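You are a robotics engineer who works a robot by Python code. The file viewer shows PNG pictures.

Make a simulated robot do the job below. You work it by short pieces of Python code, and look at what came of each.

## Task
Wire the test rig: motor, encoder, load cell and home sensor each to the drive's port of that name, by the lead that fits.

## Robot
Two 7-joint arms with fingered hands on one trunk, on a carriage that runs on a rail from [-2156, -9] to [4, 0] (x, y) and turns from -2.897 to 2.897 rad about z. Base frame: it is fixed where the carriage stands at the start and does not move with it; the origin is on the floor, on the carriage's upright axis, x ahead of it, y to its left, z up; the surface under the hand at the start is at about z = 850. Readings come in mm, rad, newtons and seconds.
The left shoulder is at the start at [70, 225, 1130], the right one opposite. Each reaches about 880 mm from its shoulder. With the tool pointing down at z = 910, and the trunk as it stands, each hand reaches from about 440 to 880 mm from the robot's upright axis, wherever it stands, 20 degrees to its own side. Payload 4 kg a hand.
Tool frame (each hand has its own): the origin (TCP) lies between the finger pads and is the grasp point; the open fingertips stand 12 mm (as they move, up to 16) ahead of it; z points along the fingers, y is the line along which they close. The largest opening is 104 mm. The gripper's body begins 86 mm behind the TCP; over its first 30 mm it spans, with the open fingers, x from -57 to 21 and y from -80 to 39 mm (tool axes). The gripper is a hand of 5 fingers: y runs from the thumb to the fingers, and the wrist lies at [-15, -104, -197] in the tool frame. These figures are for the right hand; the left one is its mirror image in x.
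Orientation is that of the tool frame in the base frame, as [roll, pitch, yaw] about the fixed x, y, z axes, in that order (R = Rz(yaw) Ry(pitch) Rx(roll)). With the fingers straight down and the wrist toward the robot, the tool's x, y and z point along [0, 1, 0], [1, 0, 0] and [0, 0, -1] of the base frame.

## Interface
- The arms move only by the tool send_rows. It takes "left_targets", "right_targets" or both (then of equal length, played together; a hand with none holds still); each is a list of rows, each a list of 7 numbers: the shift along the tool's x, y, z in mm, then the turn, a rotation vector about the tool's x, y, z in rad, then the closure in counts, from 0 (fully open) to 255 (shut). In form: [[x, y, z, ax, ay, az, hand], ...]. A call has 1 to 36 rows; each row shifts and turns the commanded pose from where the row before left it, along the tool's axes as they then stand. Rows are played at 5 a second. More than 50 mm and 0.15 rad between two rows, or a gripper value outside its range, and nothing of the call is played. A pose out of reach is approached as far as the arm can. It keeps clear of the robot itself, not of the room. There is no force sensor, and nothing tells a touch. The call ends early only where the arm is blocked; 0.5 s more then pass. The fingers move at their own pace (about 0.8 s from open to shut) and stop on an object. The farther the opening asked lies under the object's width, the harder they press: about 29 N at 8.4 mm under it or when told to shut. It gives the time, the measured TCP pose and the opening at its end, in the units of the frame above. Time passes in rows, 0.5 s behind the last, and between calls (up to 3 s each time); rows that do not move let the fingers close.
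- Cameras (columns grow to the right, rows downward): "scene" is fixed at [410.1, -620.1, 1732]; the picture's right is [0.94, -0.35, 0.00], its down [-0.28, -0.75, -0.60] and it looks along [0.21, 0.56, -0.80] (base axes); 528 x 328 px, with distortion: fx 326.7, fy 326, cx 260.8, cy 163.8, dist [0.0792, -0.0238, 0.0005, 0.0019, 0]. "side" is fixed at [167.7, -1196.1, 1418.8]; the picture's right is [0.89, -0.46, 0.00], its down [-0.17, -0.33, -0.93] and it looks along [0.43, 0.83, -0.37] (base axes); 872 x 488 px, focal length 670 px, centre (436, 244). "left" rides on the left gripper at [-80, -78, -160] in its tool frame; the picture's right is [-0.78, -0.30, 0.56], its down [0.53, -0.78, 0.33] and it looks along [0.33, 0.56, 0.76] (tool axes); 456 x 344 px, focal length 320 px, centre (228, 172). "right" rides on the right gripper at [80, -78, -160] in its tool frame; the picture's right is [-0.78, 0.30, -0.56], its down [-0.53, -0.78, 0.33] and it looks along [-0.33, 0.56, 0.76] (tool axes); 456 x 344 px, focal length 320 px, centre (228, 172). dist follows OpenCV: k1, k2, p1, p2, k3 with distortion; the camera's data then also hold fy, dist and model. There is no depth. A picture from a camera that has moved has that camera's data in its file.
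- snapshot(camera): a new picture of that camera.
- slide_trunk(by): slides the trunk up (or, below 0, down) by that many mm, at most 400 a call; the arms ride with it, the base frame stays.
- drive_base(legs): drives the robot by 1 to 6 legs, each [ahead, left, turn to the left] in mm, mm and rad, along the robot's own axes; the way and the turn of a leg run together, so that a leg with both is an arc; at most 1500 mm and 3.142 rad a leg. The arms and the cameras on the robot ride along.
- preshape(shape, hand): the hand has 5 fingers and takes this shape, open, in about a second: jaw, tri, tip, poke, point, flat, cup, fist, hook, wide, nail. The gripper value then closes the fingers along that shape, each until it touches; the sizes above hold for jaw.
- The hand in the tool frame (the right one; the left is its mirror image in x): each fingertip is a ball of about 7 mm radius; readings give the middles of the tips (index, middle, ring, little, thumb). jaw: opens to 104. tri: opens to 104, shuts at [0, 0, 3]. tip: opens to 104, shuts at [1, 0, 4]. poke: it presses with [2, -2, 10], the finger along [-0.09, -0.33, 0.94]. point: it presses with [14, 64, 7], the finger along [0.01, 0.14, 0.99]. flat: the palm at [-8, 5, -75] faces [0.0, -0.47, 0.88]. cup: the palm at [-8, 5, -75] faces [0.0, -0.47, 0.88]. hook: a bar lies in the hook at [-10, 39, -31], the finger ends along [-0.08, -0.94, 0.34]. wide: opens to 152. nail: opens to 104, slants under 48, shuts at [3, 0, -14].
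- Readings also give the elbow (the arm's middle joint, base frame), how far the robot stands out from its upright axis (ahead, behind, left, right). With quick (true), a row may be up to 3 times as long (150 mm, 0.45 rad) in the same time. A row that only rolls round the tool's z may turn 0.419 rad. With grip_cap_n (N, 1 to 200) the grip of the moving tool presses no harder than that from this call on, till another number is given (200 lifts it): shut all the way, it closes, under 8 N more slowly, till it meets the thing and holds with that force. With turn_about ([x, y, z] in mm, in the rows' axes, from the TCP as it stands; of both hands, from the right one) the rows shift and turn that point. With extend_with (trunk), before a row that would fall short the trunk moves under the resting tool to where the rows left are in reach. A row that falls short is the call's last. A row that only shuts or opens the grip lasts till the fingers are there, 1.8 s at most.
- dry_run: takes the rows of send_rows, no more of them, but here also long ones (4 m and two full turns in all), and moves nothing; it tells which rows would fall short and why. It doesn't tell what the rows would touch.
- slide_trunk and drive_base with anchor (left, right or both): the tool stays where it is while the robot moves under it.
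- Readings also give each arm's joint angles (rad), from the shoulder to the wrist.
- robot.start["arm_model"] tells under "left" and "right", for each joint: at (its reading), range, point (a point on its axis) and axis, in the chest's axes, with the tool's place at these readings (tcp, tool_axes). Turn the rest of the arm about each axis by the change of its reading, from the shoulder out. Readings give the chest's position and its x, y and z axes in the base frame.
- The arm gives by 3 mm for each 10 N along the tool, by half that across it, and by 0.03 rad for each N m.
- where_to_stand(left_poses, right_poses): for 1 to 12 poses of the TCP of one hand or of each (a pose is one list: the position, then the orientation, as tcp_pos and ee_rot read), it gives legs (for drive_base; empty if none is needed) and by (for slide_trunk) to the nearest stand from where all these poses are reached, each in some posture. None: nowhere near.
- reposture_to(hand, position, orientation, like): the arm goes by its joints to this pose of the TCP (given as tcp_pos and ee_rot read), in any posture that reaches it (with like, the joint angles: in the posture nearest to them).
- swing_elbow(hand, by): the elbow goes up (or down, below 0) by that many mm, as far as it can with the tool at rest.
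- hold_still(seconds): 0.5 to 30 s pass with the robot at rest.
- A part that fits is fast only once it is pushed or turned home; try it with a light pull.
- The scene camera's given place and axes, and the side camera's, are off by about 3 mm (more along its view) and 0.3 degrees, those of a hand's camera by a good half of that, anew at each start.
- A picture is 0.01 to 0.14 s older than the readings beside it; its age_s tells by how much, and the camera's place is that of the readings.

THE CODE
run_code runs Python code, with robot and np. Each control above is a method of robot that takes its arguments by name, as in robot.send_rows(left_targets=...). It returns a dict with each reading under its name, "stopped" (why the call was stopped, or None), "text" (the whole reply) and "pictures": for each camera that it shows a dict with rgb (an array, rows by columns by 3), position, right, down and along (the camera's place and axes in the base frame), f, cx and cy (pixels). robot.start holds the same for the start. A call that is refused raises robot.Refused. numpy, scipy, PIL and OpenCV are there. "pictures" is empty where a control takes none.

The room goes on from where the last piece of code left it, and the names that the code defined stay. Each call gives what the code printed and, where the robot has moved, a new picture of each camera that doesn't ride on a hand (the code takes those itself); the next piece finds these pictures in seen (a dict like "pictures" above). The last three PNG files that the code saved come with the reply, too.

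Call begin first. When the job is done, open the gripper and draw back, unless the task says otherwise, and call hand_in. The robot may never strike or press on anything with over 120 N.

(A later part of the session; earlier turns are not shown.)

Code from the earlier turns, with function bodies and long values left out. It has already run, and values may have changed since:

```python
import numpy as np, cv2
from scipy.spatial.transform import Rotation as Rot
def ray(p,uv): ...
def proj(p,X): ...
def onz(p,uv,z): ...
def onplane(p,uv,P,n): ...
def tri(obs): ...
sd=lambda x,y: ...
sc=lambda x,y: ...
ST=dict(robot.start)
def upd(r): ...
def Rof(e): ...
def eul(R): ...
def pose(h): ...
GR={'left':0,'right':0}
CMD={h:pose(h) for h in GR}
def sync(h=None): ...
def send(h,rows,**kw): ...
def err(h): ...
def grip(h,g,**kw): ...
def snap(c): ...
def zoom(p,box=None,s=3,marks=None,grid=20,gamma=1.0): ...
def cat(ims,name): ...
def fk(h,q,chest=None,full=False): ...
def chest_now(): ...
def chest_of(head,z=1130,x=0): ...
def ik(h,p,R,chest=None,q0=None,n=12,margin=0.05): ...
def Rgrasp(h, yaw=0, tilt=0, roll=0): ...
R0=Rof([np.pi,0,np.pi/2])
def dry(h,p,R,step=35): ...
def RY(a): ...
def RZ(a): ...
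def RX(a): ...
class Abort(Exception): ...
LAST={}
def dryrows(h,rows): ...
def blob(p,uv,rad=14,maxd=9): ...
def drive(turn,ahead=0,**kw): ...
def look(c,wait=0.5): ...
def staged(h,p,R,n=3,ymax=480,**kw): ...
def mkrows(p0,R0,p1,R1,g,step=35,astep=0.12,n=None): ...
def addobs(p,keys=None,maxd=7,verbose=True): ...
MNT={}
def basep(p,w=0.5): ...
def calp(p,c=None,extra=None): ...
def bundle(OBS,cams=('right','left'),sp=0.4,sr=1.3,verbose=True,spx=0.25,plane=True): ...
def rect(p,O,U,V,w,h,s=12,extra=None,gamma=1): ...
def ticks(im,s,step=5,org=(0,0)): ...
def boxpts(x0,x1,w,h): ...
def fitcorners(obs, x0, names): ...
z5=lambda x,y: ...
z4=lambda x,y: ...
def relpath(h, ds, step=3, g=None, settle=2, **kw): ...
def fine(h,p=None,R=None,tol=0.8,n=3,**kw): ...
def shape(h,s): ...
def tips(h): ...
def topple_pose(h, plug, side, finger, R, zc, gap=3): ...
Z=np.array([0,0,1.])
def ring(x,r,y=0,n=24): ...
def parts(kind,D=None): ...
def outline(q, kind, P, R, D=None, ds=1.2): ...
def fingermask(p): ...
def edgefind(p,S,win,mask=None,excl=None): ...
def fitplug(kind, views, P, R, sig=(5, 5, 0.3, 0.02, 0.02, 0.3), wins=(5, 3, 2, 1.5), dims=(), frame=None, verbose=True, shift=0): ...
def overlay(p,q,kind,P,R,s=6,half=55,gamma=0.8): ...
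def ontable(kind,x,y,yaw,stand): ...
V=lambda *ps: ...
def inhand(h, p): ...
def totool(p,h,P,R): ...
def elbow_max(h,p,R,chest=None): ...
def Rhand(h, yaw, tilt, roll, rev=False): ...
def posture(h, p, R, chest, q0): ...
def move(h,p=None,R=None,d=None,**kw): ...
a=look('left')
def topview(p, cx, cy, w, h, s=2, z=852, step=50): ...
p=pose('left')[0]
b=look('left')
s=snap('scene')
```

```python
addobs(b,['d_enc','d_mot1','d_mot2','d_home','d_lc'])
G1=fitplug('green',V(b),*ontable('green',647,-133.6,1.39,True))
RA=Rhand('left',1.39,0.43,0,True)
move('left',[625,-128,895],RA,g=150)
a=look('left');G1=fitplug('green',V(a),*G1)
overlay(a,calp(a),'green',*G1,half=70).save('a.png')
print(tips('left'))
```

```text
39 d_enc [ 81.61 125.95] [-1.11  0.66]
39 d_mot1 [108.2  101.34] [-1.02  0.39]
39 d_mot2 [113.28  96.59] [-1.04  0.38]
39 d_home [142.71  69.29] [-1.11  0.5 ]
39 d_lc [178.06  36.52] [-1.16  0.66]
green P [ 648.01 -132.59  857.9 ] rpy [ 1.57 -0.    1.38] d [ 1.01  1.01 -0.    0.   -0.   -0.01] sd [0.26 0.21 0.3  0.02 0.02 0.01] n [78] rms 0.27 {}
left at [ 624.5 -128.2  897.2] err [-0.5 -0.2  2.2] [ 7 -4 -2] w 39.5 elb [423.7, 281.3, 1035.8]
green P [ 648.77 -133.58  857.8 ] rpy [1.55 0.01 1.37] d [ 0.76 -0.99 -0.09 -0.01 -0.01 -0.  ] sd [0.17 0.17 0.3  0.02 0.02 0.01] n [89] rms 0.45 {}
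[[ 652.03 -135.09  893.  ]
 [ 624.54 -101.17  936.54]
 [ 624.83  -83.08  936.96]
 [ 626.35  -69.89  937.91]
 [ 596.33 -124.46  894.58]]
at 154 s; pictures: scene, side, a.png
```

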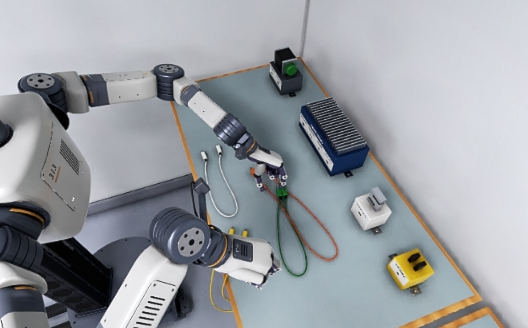

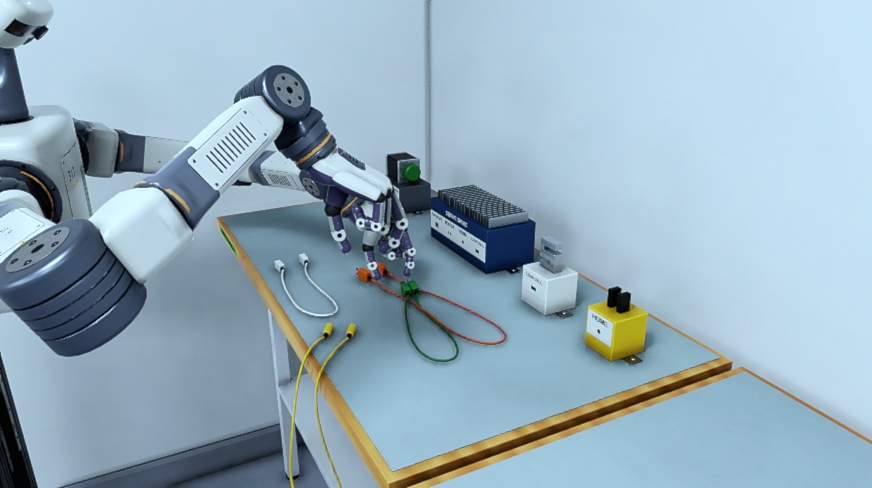

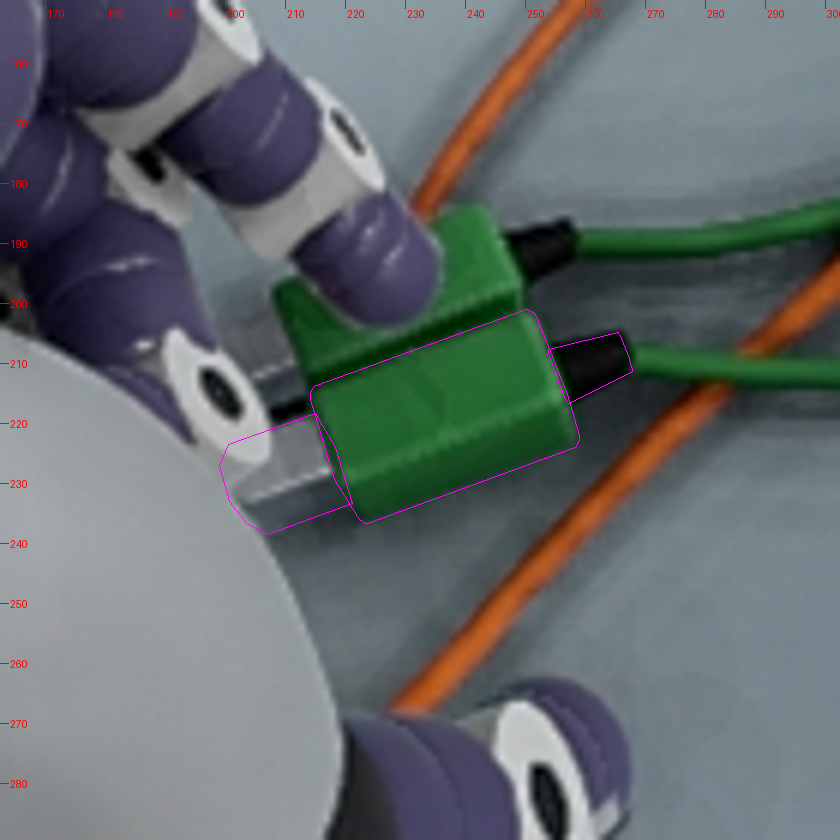

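```python
ax=G1[1][:,0];u=np.cross(Z,ax)
tgt=G1[0]+3*ax+2*u;tgt[2]=870.5
d=tgt-tips('left')[0];print(d)
relpath('left',[[d[0],d[1],d[2]+8]],step=4)
d=tgt-tips('left')[0];print(d)
relpath('left',[[d[0]*.5,d[1]*.5,(d[2]-8)/2]],step=2)
a=look('left',0);print(tips('left')[0])
relpath('left',[u*13],step=2)
b=look('left',0);print(tips('left')[0])
relpath('left',[u*13],step=2)
c=look('left',0);print(tips('left')[0])
cat([zoom(x,(170,140,310,300),s=4) for x in (a,b,c)],'a.png')
```

```text
[ -4.64   4.85 -22.5 ]
left at [ 618.3 -122.4  880.1] lag [-2.06  0.75 -0.4 ] [ 5 -5 -2] w 39.5
[ 1.56 -1.04 -5.76]
left at [ 621.  -123.5  877.5] lag [-0.14  0.18  3.88] [  4 -12   0] w 41.6
[ 648.58 -130.24  873.86]
left at [ 608.4 -120.7  875.6] lag [0.01 0.42 1.98] [ 8 -2 -1] w 41.2
[ 635.94 -127.45  871.65]
left at [ 594.4 -119.1  875. ] lag [-1.25 -0.53  1.38] [ 8 -2 -1] w 41.3
[ 621.97 -125.64  871.28]
at 161 s; pictures: scene, side, a.png
```

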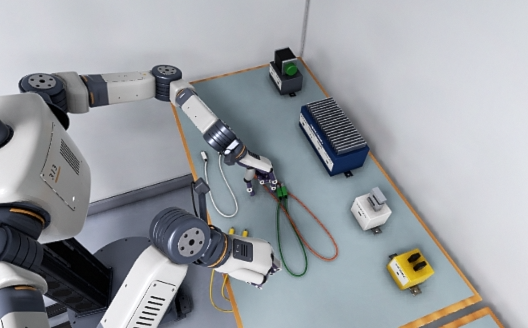

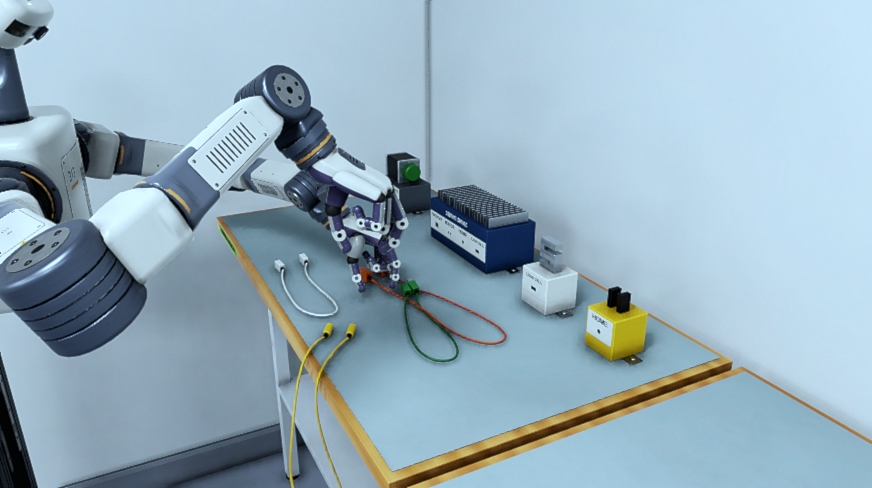

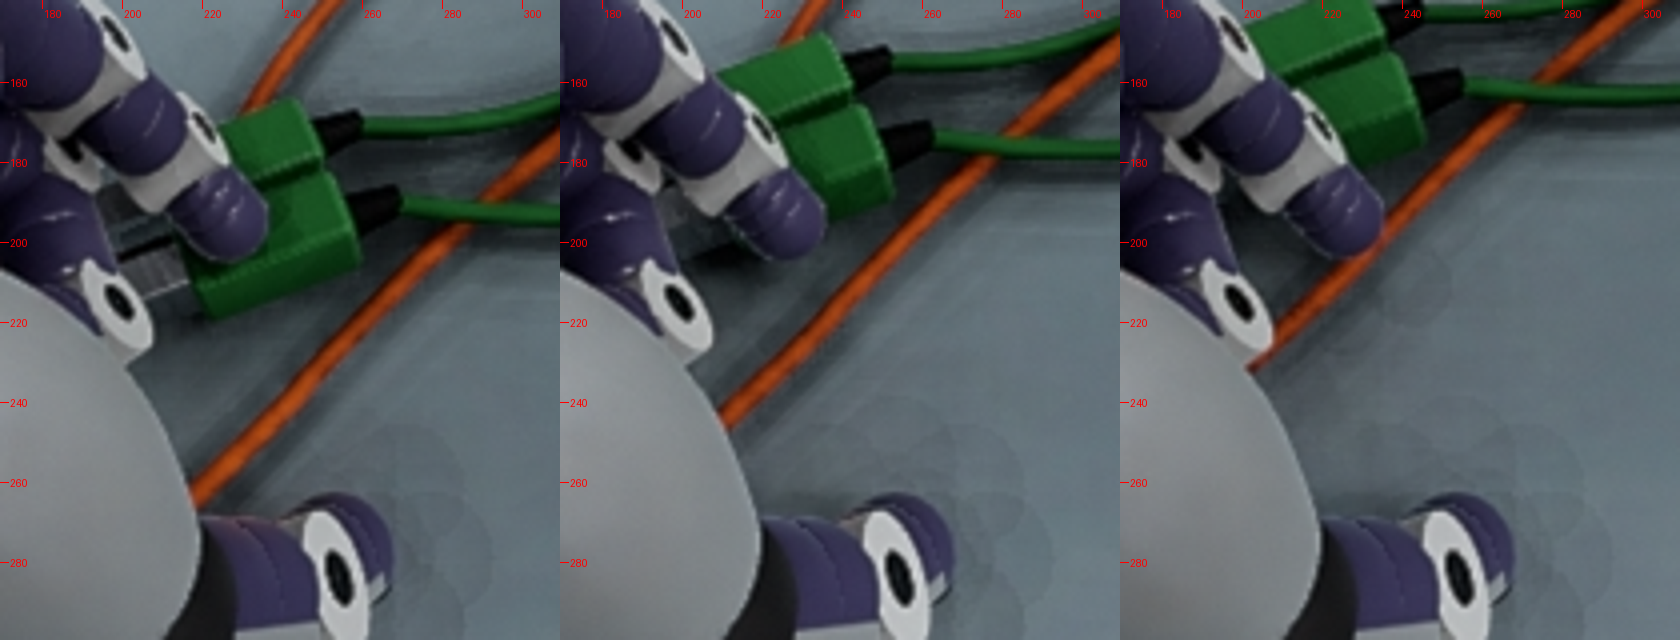

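```python
relpath('left',[Z*20],step=5)
Rd=Rhand('left',1.38,0,-0.4,True)
move('left',[632,-127,892],Rd,g=212)
a=look('left');G1=fitplug('green',V(a),*G1)
ax=G1[1][:,0];u=np.cross(Z,ax)
tgt=G1[0]+3*ax+2*u;tgt[2]=870.3
d=tgt-tips('left')[0];print(d)
relpath('left',[[d[0],d[1],d[2]+8]],step=4)
d=tgt-tips('left')[0];print(d)
relpath('left',[[d[0]*.5,d[1]*.5,(d[2]-8)/2]],step=2)
a=look('left',0);print(tips('left')[[0,4]])
relpath('left',[u*11],step=2)
b=look('left',0);print(tips('left')[0])
cat([zoom(x,(170,140,310,300),s=4) for x in (a,b)],'a.png')
```

```text
left at [ 594.6 -117.4  893.3] lag [-1.05  1.17 -0.32] [ 8 -2 -1] w 41.3
left at [ 633.  -128.4  893.9] err [ 1.  -1.4  1.9] [-11  -2  -3] w 17.8 elb [431.1, 239.2, 1042.8]
green P [ 648.46 -134.83  857.77] rpy [1.55 0.   1.36] d [-0.31 -1.25 -0.03  0.   -0.   -0.02] sd [0.33 0.17 0.29 0.02 0.02 0.02] n [88] rms 0.26 {}
[ -0.85  -0.34 -25.58]
left at [ 632.1 -129.6  876.7] lag [ 0.95 -2.26  2.28] [-11   1  -2] w 17.7
[-0.15  0.56 -8.58]
left at [ 631.1 -129.2  869.5] lag [ 0.02 -2.14  3.36] [-11  -3  -1] w 18.1
[[ 647.1  -131.67  871.85]
 [ 617.36 -126.43  859.8 ]]
left at [ 620.4 -126.8  869.3] lag [ 0.07 -2.07  3.16] [-9 -1 -2] w 16.3
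[ 631.76 -129.41  870.79]
at 170 s; pictures: scene, side, a.png
```

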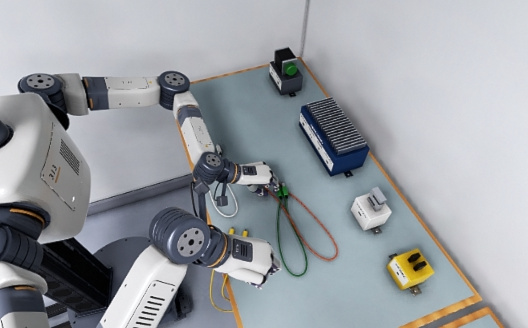

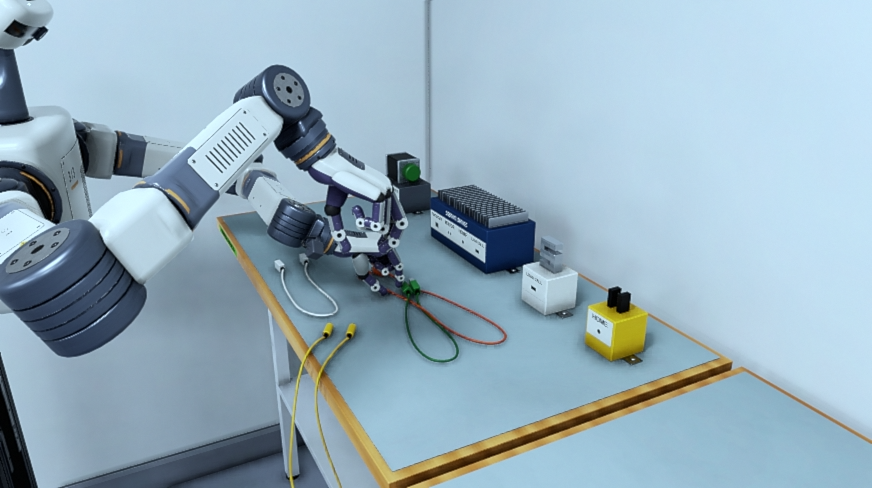

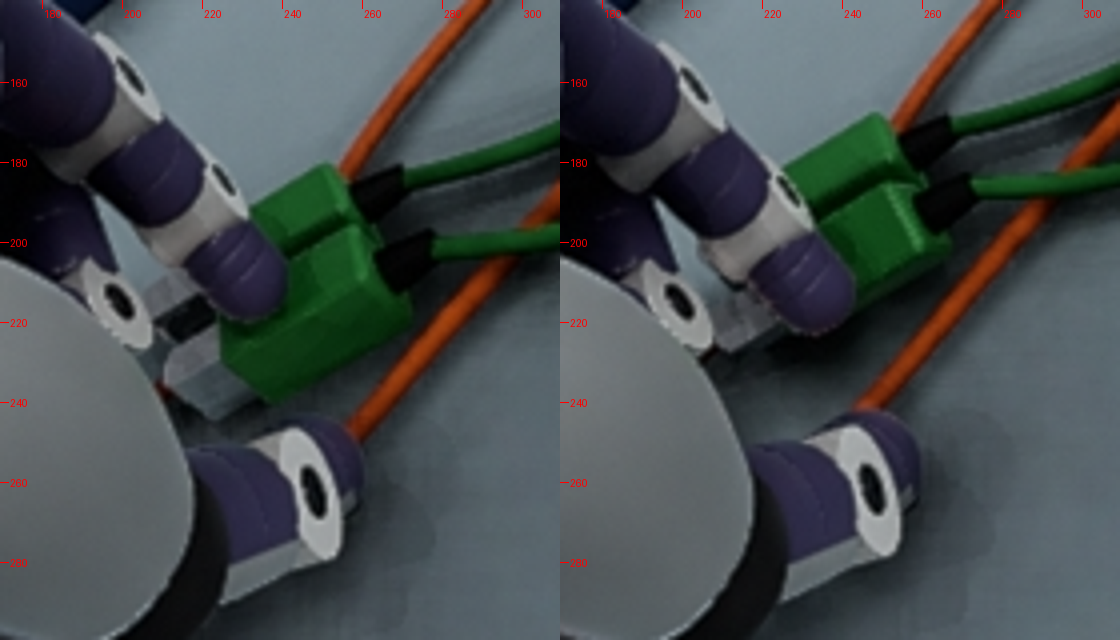

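```python
ax=G1[1][:,0]
Rr=Rot.from_rotvec(-ax*0.4).as_matrix()
piv=G1[0]+u*7-Z*7.9
Pg,Rg=fitplug('green',V(b),piv+Rr@(G1[0]-piv),Rr@G1[1],sig=(4,2,0.7,0.1,0.4,0.1))
s=snap('side')
cat([overlay(b,calp(b),'green',Pg,Rg,s=8,gamma=0.6),zoom(s,(375,265,435,310),s=14,grid=5,gamma=0.7)],'a.png')
print(tips('left')[0],Rg.T@(tips('left')[0]-Pg),Rg)
```

```text
green P [ 648.06 -132.74  860.09] rpy [ 1.34 -0.01  1.35] d [ 3.15  1.31  0.22  0.04  0.18 -0.01] sd [1.   0.41 0.66 0.03 0.12 0.03] n [48] rms 0.46 {}
[ 631.76 -129.41  870.79] [ -0.25  14.25 -13.71] [[ 0.22 -0.23  0.95]
 [ 0.98  0.05 -0.21]
 [ 0.    0.97  0.23]]
at 170 s; pictures: a.png
```

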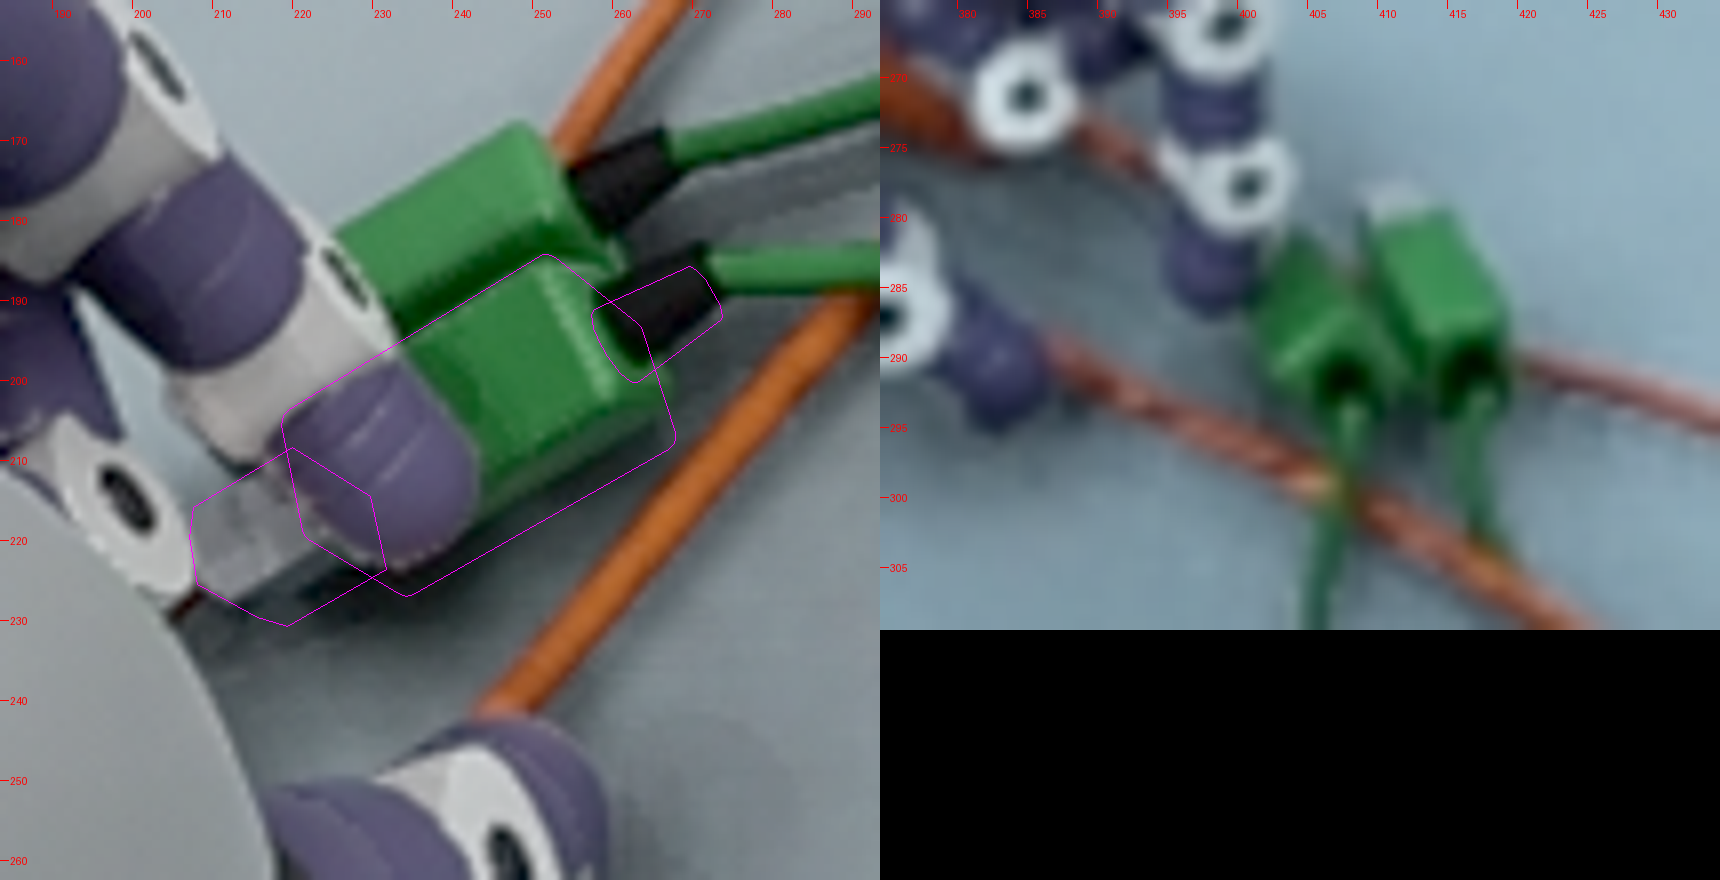

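```python
relpath('left',[u*4-Z*2,u*4-Z*1],step=1.5)
b=look('left',0);s1=snap('side')
relpath('left',[u*4+Z*3,Z*25],step=3)
c=look('left');s2=snap('side')
cat([zoom(x,(170,140,310,300),s=4,gamma=0.7) for x in (b,c)],'a.png');cat([zoom(x,(375,255,435,310),s=12,grid=5,gamma=0.7) for x in (s1,s2)],'b.png')
```

```text
left at [ 613.7 -124.6  868.8] lag [ 1.19 -1.57  5.66] [-13  -2  -2] w 16.8
left at [ 609.  -123.4  891.8] lag [ 0.4  -1.22  0.66] [-10  -1  -2] w 17.4
at 176 s; pictures: scene, side, a.png, b.png
```

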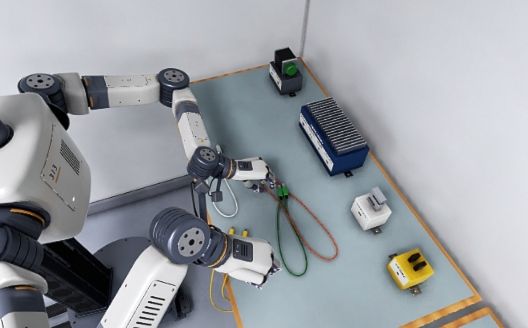

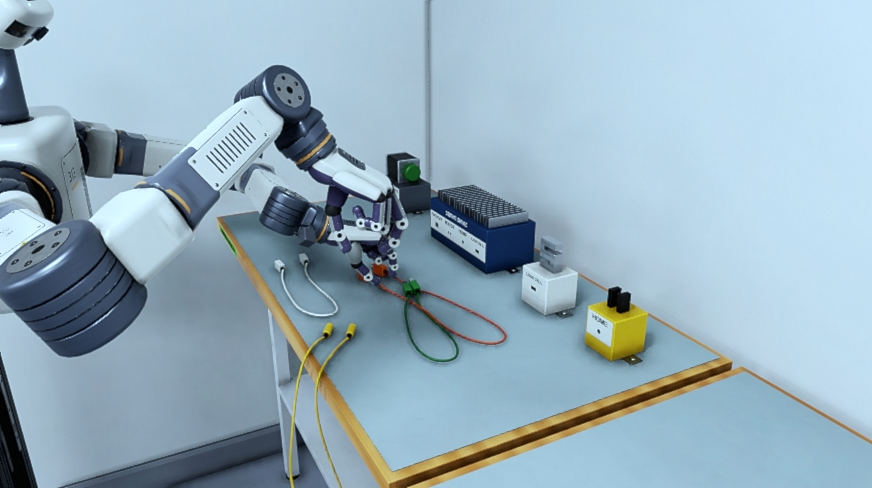

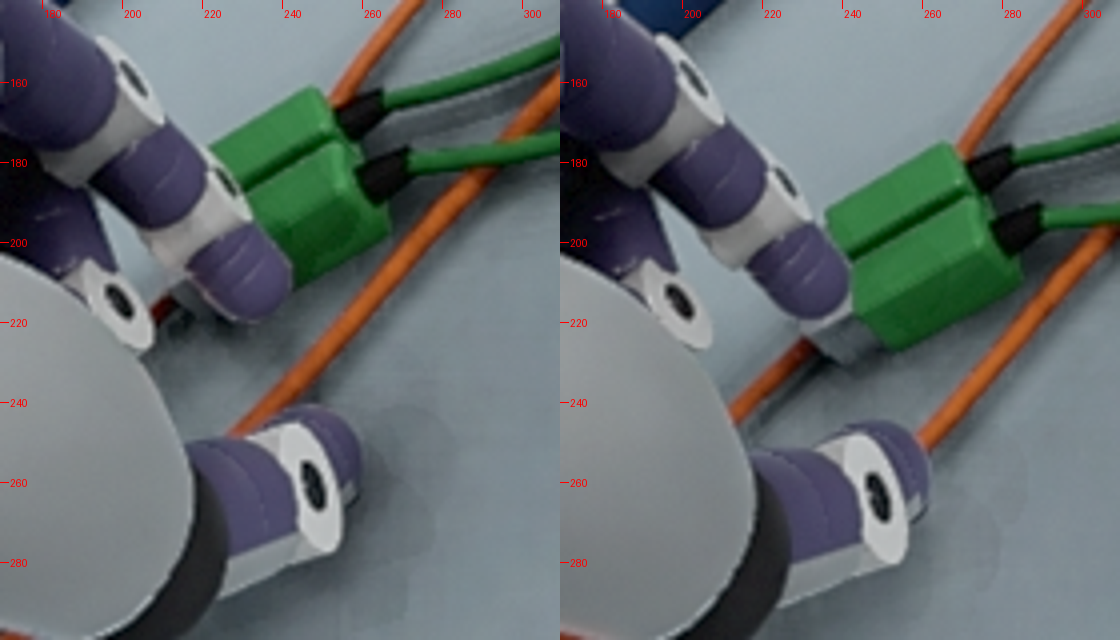

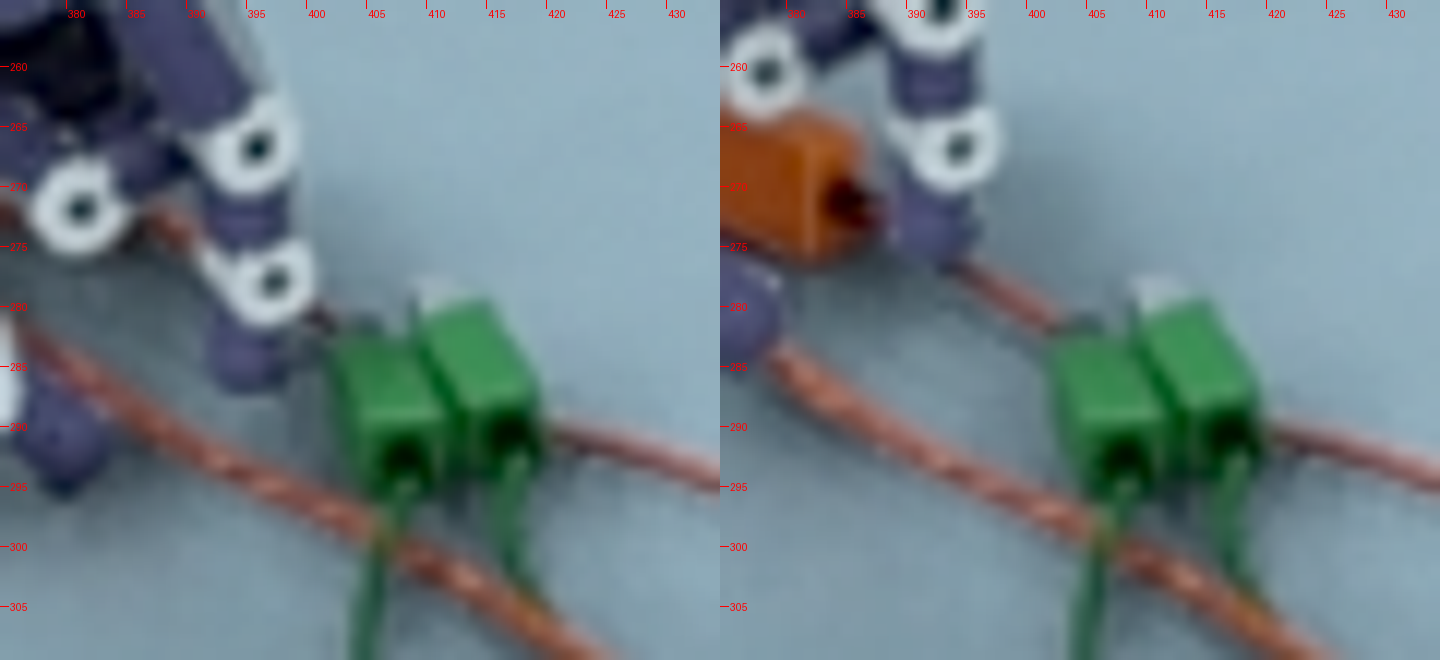

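```python
Rd=Rhand('left',1.38,0,-0.15,True)
move('left',[672,-138,898],Rd,g=140)
a=look('left');G1=fitplug('green',V(a),*G1)
ax=G1[1][:,0];u=-np.cross(Z,ax)
tgt=G1[0]-3*u;tgt[2]=875
d=tgt-tips('left')[4];print(d,tips('left')[4])
relpath('left',[[d[0],d[1],d[2]+6]],step=4)
d=tgt-tips('left')[4];print(d)
relpath('left',[[d[0]*.5,d[1]*.5,(d[2]-6)/2]],step=2)
a=look('left',0);print(tips('left')[[0,4]])
relpath('left',[u*8,u*5.7-Z*1.8,u*3.7-Z*3.7,u*1.6-Z*4,u*12-Z*1.5],step=2)
b=look('left',0);print(tips('left')[[0,4]]);s1=snap('side')
relpath('left',[-u*3,Z*30],step=5)
c=look('left');s2=snap('side')
cat([zoom(x,(170,170,330,344),s=4,gamma=0.7) for x in (a,b,c)],'a.png');cat([zoom(x,(385,255,455,310),s=12,grid=5,gamma=0.7) for x in (s1,s2)],'b.png')
```

```text
left at [ 671.1 -139.2  898.5] err [-0.9 -1.2  0.5] [5 6 2] w 44.4 elb [436.7, 200.2, 1064.9]
green P [ 650.29 -134.47  857.7 ] rpy [ 1.52 -0.01  1.32] d [ 1.83  0.35 -0.07 -0.   -0.03 -0.03] sd [0.19 0.26 0.3  0.02 0.02 0.01] n [75] rms 0.5 {}
[  7.35  -0.62 -15.83] [ 640.03 -133.12  890.83]
left at [ 679.  -139.3  889.1] lag [-0.35 -0.68  0.93] [5 5 4] w 44.4
[-0.55 -0.65 -6.86]
left at [ 679.6 -140.2  883.1] lag [ 0.52 -1.26  1.36] [4 5 4] w 44.4
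[[ 709.62 -145.67  883.81]
 [ 649.09 -134.72  875.96]]
left at [ 710.2 -146.4  870.6] lag [ 1.07  0.15 -0.14] [3 6 5] w 46.3
[[ 740.23 -151.84  871.27]
 [ 679.09 -140.33  861.98]]
left at [ 706.7 -146.1  900.9] lag [ 0.48 -0.28  0.16] [6 5 3] w 46.3
at 187 s; pictures: scene, side, a.png, b.png
```

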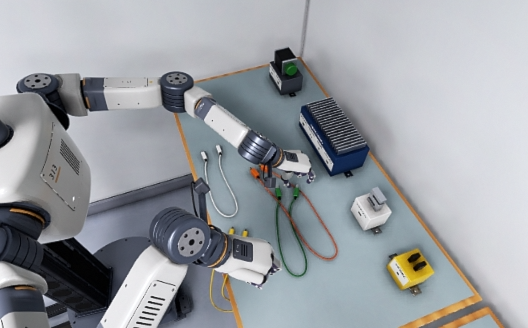

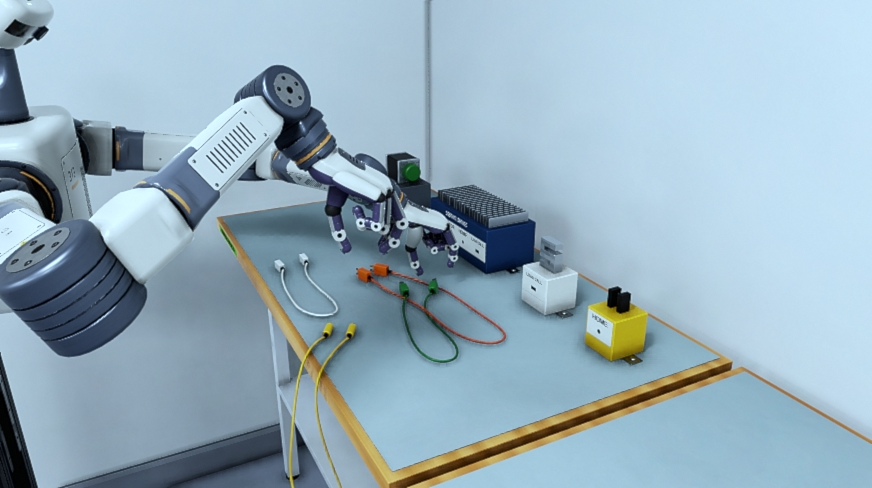

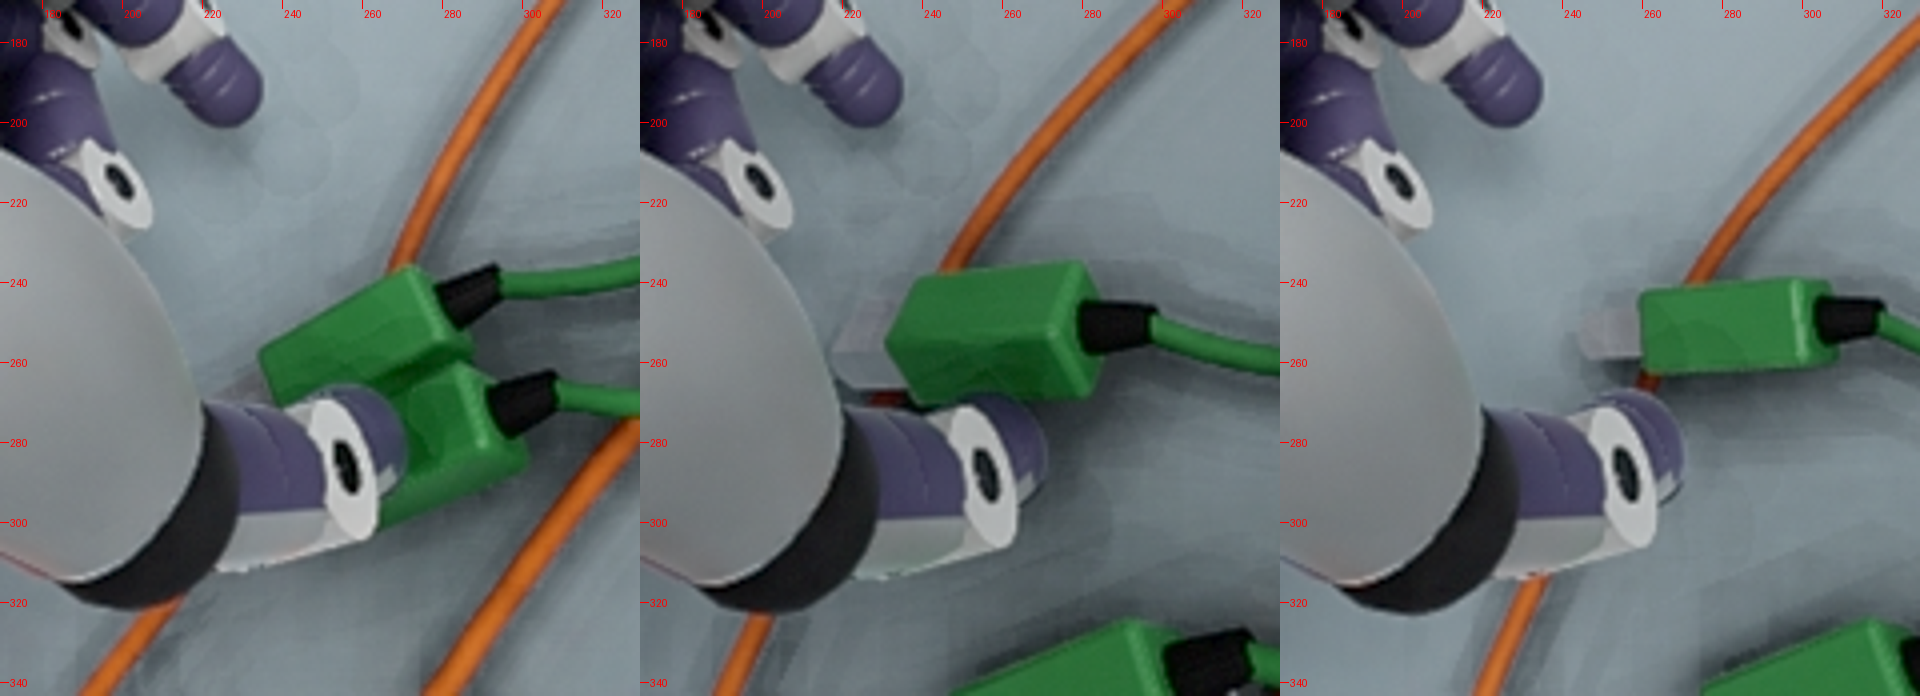

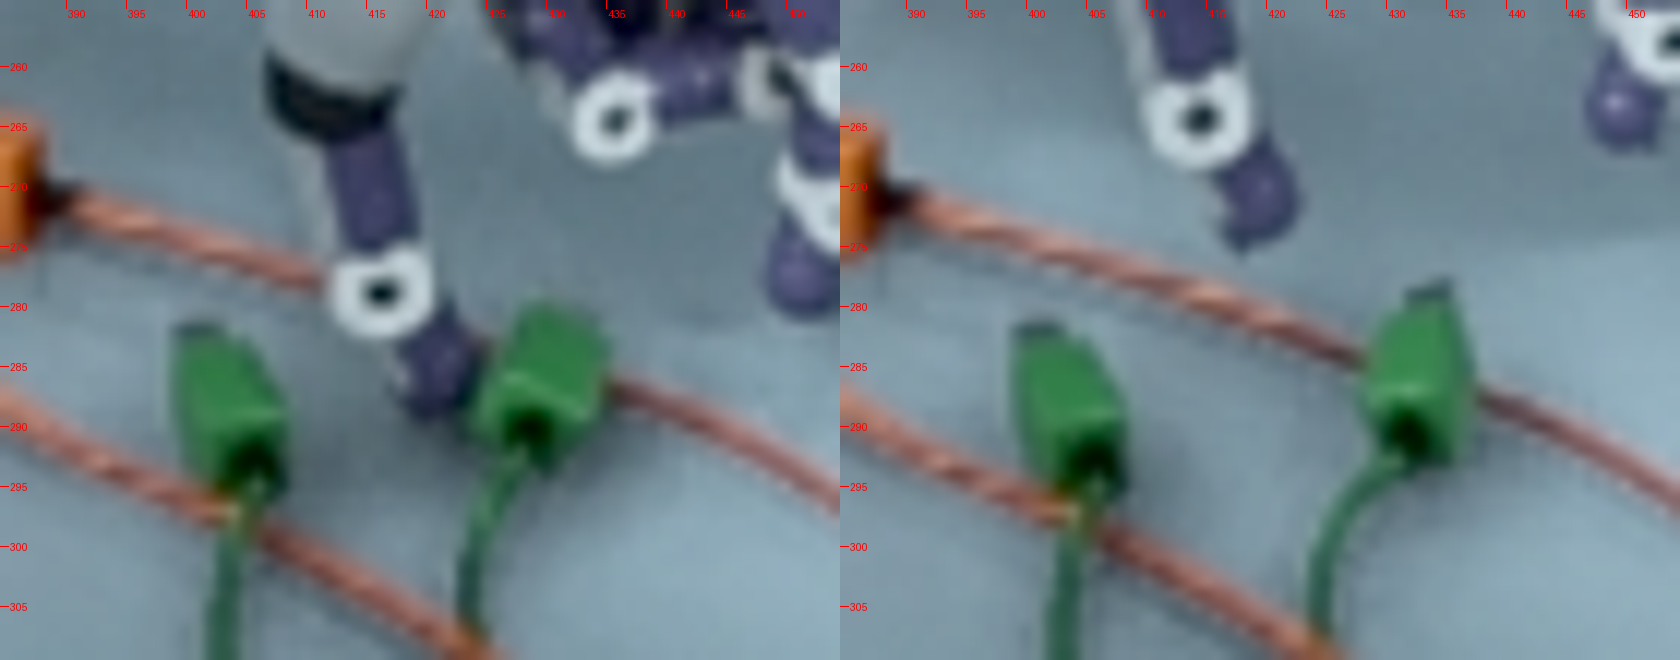

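```python
LAG={'left':[],'right':[]}
_move2=move;_relpath=relpath;_snap=snap
def note_lag(h):
    e,er=err(h);LAG[h].append(np.r_[e,er])
def move(h,*a,**k):
    r=_move2(h,*a,**k);LAG[h]=[];note_lag(h);return r
def relpath(h,ds,free=True,**k):
    r=_relpath(h,ds,**k)
    if free: note_lag(h)
    return r
def campose_tcp(p):
    T,Mm=MNT[p['cam']];M=Rot.from_matrix(np.stack([p['right'],p['down'],p['along']],1)).as_matrix()
    R=M@Mm.T;return p['position']-R@T,R
def est(h):
    m=np.mean(LAG[h][-8:],0);return CMD[h][0]+m[:3],Rot.from_rotvec(m[3:]).as_matrix()@CMD[h][1]
def look(c,wait=0.5,free=True):
    if wait: upd(robot.hold_still(seconds=wait))
    p=snap(c)
    if c in GR and free:
        t,R=campose_tcp(p);LAG[c].append(np.r_[t-CMD[c][0],Rot.from_matrix(R@CMD[c][1].T).as_rotvec()]);p['est']=est(c)
    return p
def camof(p,tR=None):
    # calibrated camera, placed by the filtered tool pose
    if p['cam'] not in GR: return calp(p)
    t,R=tR or p.get('est') or p['tcp'];q=inhand(p['cam'],p)
    q['position']=t+R@q['position']
    for k in('right','down','along'): q[k]=R@q[k]
    return q
V=lambda *ps:[(p,camof(p)) for p in ps]
BALL=np.array([0,-0.7,3.5])
def relpose(h,p,R=None,step=4,astep=0.04,g=None,free=True,**kw):
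    # small move by dead reckoning from the filtered pose
    p0,Ra=est(h);R=Ra if R is None else R
    if g is not None: GR[h]=g
    rows=mkrows(p0,Ra,np.array(p,float),R,GR[h],step,astep);assert len(rows)<=36
    t=robot.dry_run(**{h+'_targets':rows})['text']
    if 'every row is in reach' not in t: raise Abort('dry run: '+t)
    CMD[h]=(CMD[h][0]+p-p0,R@Ra.T@CMD[h][1])
    r=upd(robot.send_rows(**{h+'_targets':rows},**kw));LAST['r']=r
    if r.get('stopped') or 'short' in r['text']:
        sync(h);raise Abort(r['text'][:600])
    e,er=err(h);m=np.mean(LAG[h][-8:],0)
    print(h,'at',pose(h)[0],'dlag',e-m[:3],np.round((er-m[3:])*1000).astype(int),'w',ST[h+'_width'])
    if free: note_lag(h)
def gfor(w): return int(round(np.interp(w,[0,4.8,13.4,32.4,48,104],[255,245,215,172,130,0])))
def yawof(R): return np.arctan2(R[1,0],R[0,0])
def grasp_pose(h,PL,tilt,rev,station,zc):
    yaw=yawof(PL[1]);R=Rhand(h,yaw,tilt,0,rev);G=PL[0]+station*PL[1][:,0];G[2]=850+zc
    return G-R@BALL,R
def hover(h,kind,PL,tilt,rev,station,zc,w,up=22,pre=60,sig=(5,5,0.3,0.03,0.03,0.3),name='a.png'):
    p,R=grasp_pose(h,PL,tilt,rev,station,zc)
    if pre: move(h,p+Z*pre,R,g=gfor(w))
    move(h,p+Z*up,R,g=gfor(w),step=12)
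    a=look(h);PL=fitplug(kind,V(a),*PL,sig=sig,wins=(7,5,3,2,1.5))
    overlay(a,camof(a),kind,*PL,half=70).save(name)
    return PL
def descend(h,kind,PL,tilt,rev,station,zc,sig=(5,5,0.3,0.03,0.03,0.3)):
    p,R=grasp_pose(h,PL,tilt,rev,station,zc)
    relpose(h,p+Z*14,R);relpose(h,p+Z*2,R,step=3)
    a=look(h,0);PL=fitplug(kind,V(a),*PL,sig=sig)
    p,R=grasp_pose(h,PL,tilt,rev,station,zc);relpose(h,p,R,step=2)
    a=look(h,0);PL=fitplug(kind,V(a),*PL,sig=sig)
    t,Rt=a['est'];IH=(Rt.T@(PL[0]-t),Rt.T@PL[1]);print('in tool',IH[0],eul(IH[1]))
    return PL,IH,a
def refit(h,kind,IH,sig=(3,3,1,0.1,0.1,0.1),wins=(7,5,3,2,1.5),wait=0.5):
    a=look(h,wait,free=False);q=inhand(h,a)
    IH=fitplug(kind,[(a,q)],*IH,sig=sig,wins=wins)
    return IH,overlay(a,q,kind,*IH,s=5,half=55)
G1=ontable('green',645,-133,1.45,True)
G1=hover('left','green',G1,0,True,3,10.5,26,pre=45)
```

```text
left at [ 644.4 -128.1  908.9] err [-1.66  2.01 -0.1 ] [ 4 -3 -1] w 27.2 elb [441.2, 202.0, 1076.9]
left at [ 646.3 -132.6  884.6] err [ 0.24 -2.49 -1.4 ] [-5  3 -2] w 28.3 elb [434.6, 197.3, 1062.5]
green P [ 644.9  -132.25  857.86] rpy [1.57 0.01 1.34] d [-0.1   0.75 -0.04 -0.02  0.   -0.11] sd [0.19 0.2  0.3  0.02 0.02 0.01] n [91] rms 0.41 {}
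at 190 s; pictures: scene, side, a.png
```

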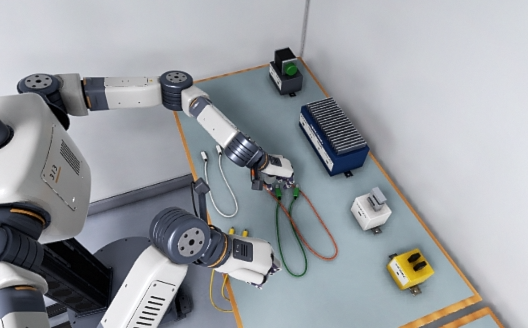

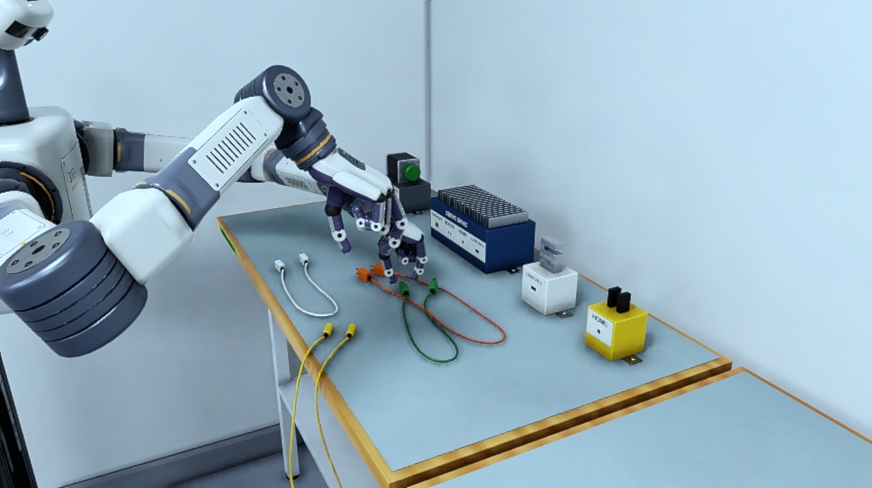

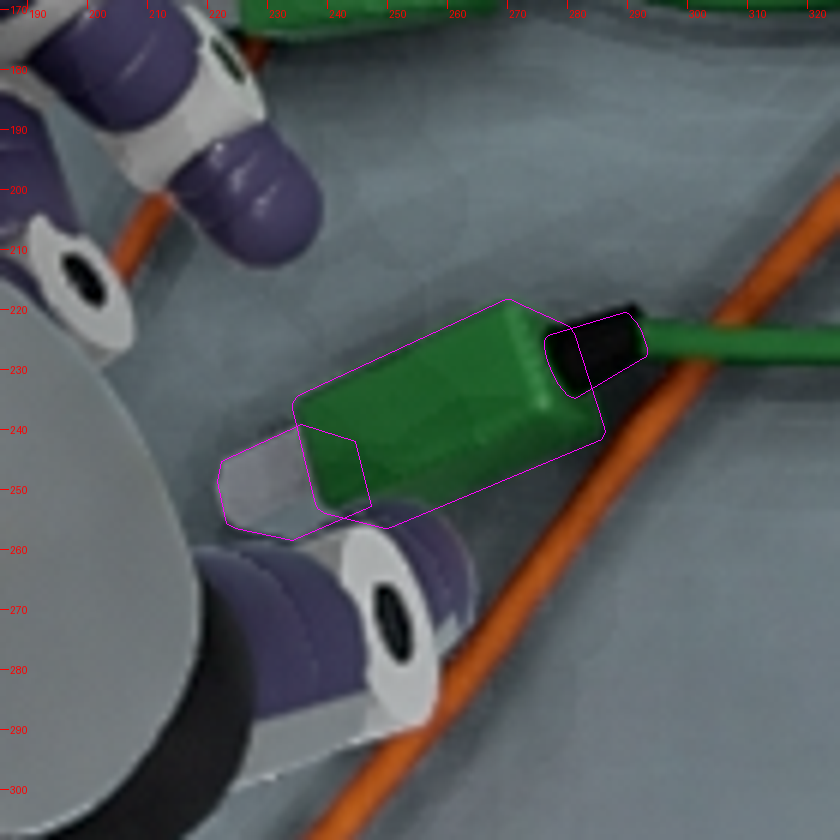

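```python
G1,IH,a=descend('left','green',G1,0,True,6,12.3)
grip('left',255,grip_cap_n=10)
relpath('left',[Z*22],step=4)
IH,im=refit('left','green',IH);im.save('a.png')
```

```text
left at [ 647.  -125.3  881.4] dlag [0.05 1.26 1.6 ] [ 3  0 -1] w 28.3
left at [ 649.7 -127.2  867.5] dlag [ 2.75 -0.64 -0.3 ] [3 0 1] w 28.3
green P [ 644.72 -131.62  857.85] rpy [1.58 0.02 1.35] d [-0.18  0.63 -0.01  0.    0.01  0.01] sd [0.19 0.21 0.29 0.01 0.02 0.01] n [111] rms 0.31 {}
left at [ 646.9 -126.5  867.3] dlag [ 0.16 -0.58  1.5 ] [ 3  0 -6] w 28.3
green P [ 645.58 -132.2   857.84] rpy [1.58 0.01 1.35] d [ 0.85 -0.58 -0.01  0.    0.    0.  ] sd [0.2  0.17 0.29 0.01 0.02 0.01] n [118] rms 0.34 {}
in tool [-6.24  0.06  8.28] [-1.56 -0.02 -0.  ]
left width 10.6 tips [[-1.0, 11.7, 4.2], [9.8, -2.9, -49.3], [25.3, -7.0, -58.8], [35.7, -7.9, -63.9], [0.0, -12.0, 3.4]]
left at [ 647.1 -127.   889.3] lag [ 1.17 -2.42  0.28] [ 1  2 -4] w 0.1
green P [-8.06 -4.17  8.66] rpy [-1.7   0.07  0.11] d [-1.82 -4.23  0.39 -0.15  0.08  0.12] sd [0.61 0.44 0.94 0.02 0.05 0.02] n [56] rms 0.62 {}
at 197 s; pictures: scene, side, a.png
```

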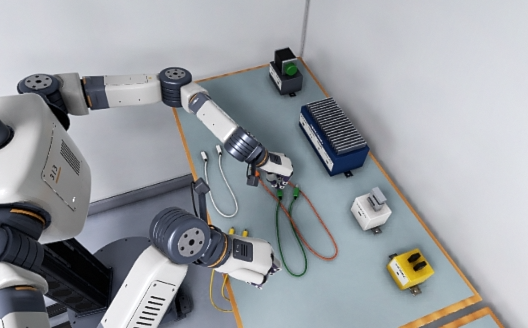

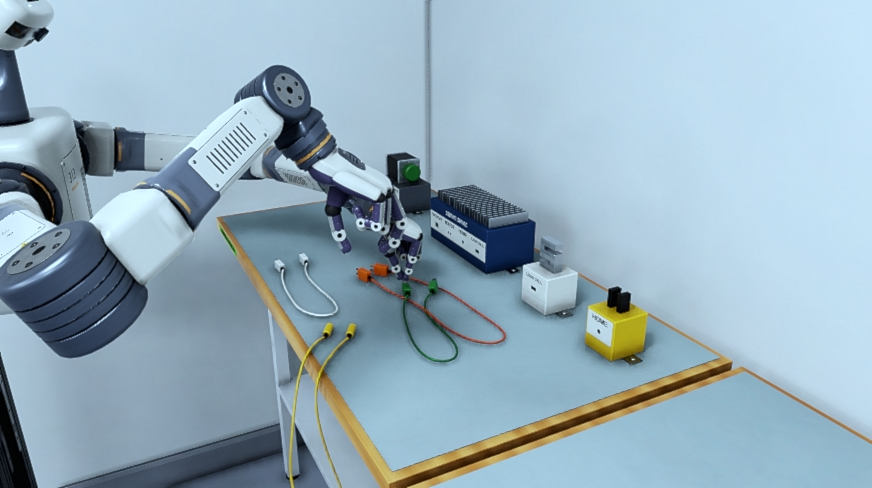

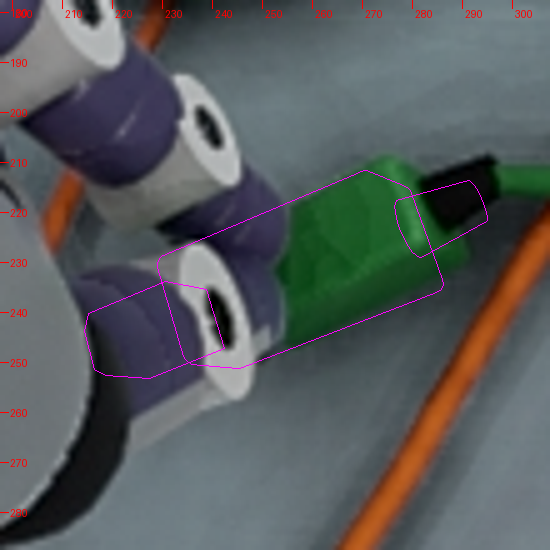

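```python
grip('left',gfor(26))
a=look('left');G1=fitplug('green',V(a),*ontable('green',650,-133,1.35,True),wins=(7,5,3,2,1.5))
im0=overlay(a,camof(a),'green',*G1,s=5)
G1,IH,a=descend('left','green',G1,0,True,3,9)
grip('left',255,grip_cap_n=10)
IH,im1=refit('left','green',IH)
relpath('left',[Z*22],step=4)
IH,im=refit('left','green',IH);cat([im0,im1,im],'a.png')
```

```text
left width 27.6 tips [[0.6, 20.7, 4.1], [9.1, -4.3, -47.0], [25.6, -6.9, -54.9], [35.8, -8.6, -62.0], [0.5, -22.6, 2.7]]
green P [ 650.23 -132.34  857.84] rpy [1.56 0.   1.29] d [ 0.23  0.66 -0.06 -0.   -0.01 -0.06] sd [0.19 0.18 0.29 0.01 0.01 0.01] n [111] rms 0.31 {}
left at [ 651.8 -130.1  876. ] dlag [ 0.07 -0.45 -0.5 ] [-4  3  4] w 27.6
left at [ 652.4 -129.4  864.8] dlag [0.67 0.25 0.3 ] [-4  3  4] w 27.6
green P [ 651.13 -132.5   857.81] rpy [1.57 0.   1.29] d [ 0.9  -0.16 -0.03  0.    0.01 -0.  ] sd [0.22 0.21 0.3  0.02 0.02 0.01] n [108] rms 0.33 {}
left at [ 653.3 -129.   862.2] dlag [ 0.66  0.81 -0.3 ] [-4  3  7] w 27.1
green P [ 650.11 -133.11  857.76] rpy [1.57 0.02 1.28] d [-1.02 -0.61 -0.05 -0.01  0.   -0.01] sd [0.23 0.2  0.3  0.02 0.02 0.01] n [109] rms 0.36 {}
in tool [-4.24 -1.51  4.83] [-1.57 -0.01  0.01]
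left width 5.7 tips [[-1.3, 10.0, 5.6], [9.0, -4.0, -51.7], [25.2, -6.8, -60.6], [36.3, -7.2, -66.5], [-0.2, -12.3, 3.3]]
green P [-4.92 -1.7   4.89] rpy [-1.43 -0.15  0.13] d [-0.68 -0.19  0.06  0.15 -0.12  0.12] sd [0.43 0.48 0.94 0.04 0.02 0.01] n [53] rms 0.5 {}
left at [ 652.  -129.5  884.6] lag [ 0.67 -1.48 -0.49] [0 2 1] w 6.4
green P [-4.67 -0.73  5.54] rpy [-1.63 -0.22  0.13] d [ 0.26  0.98  0.66 -0.18 -0.09 -0.04] sd [0.37 0.45 0.95 0.02 0.02 0.01] n [64] rms 0.49 {}
at 208 s; pictures: scene, side, a.png
```

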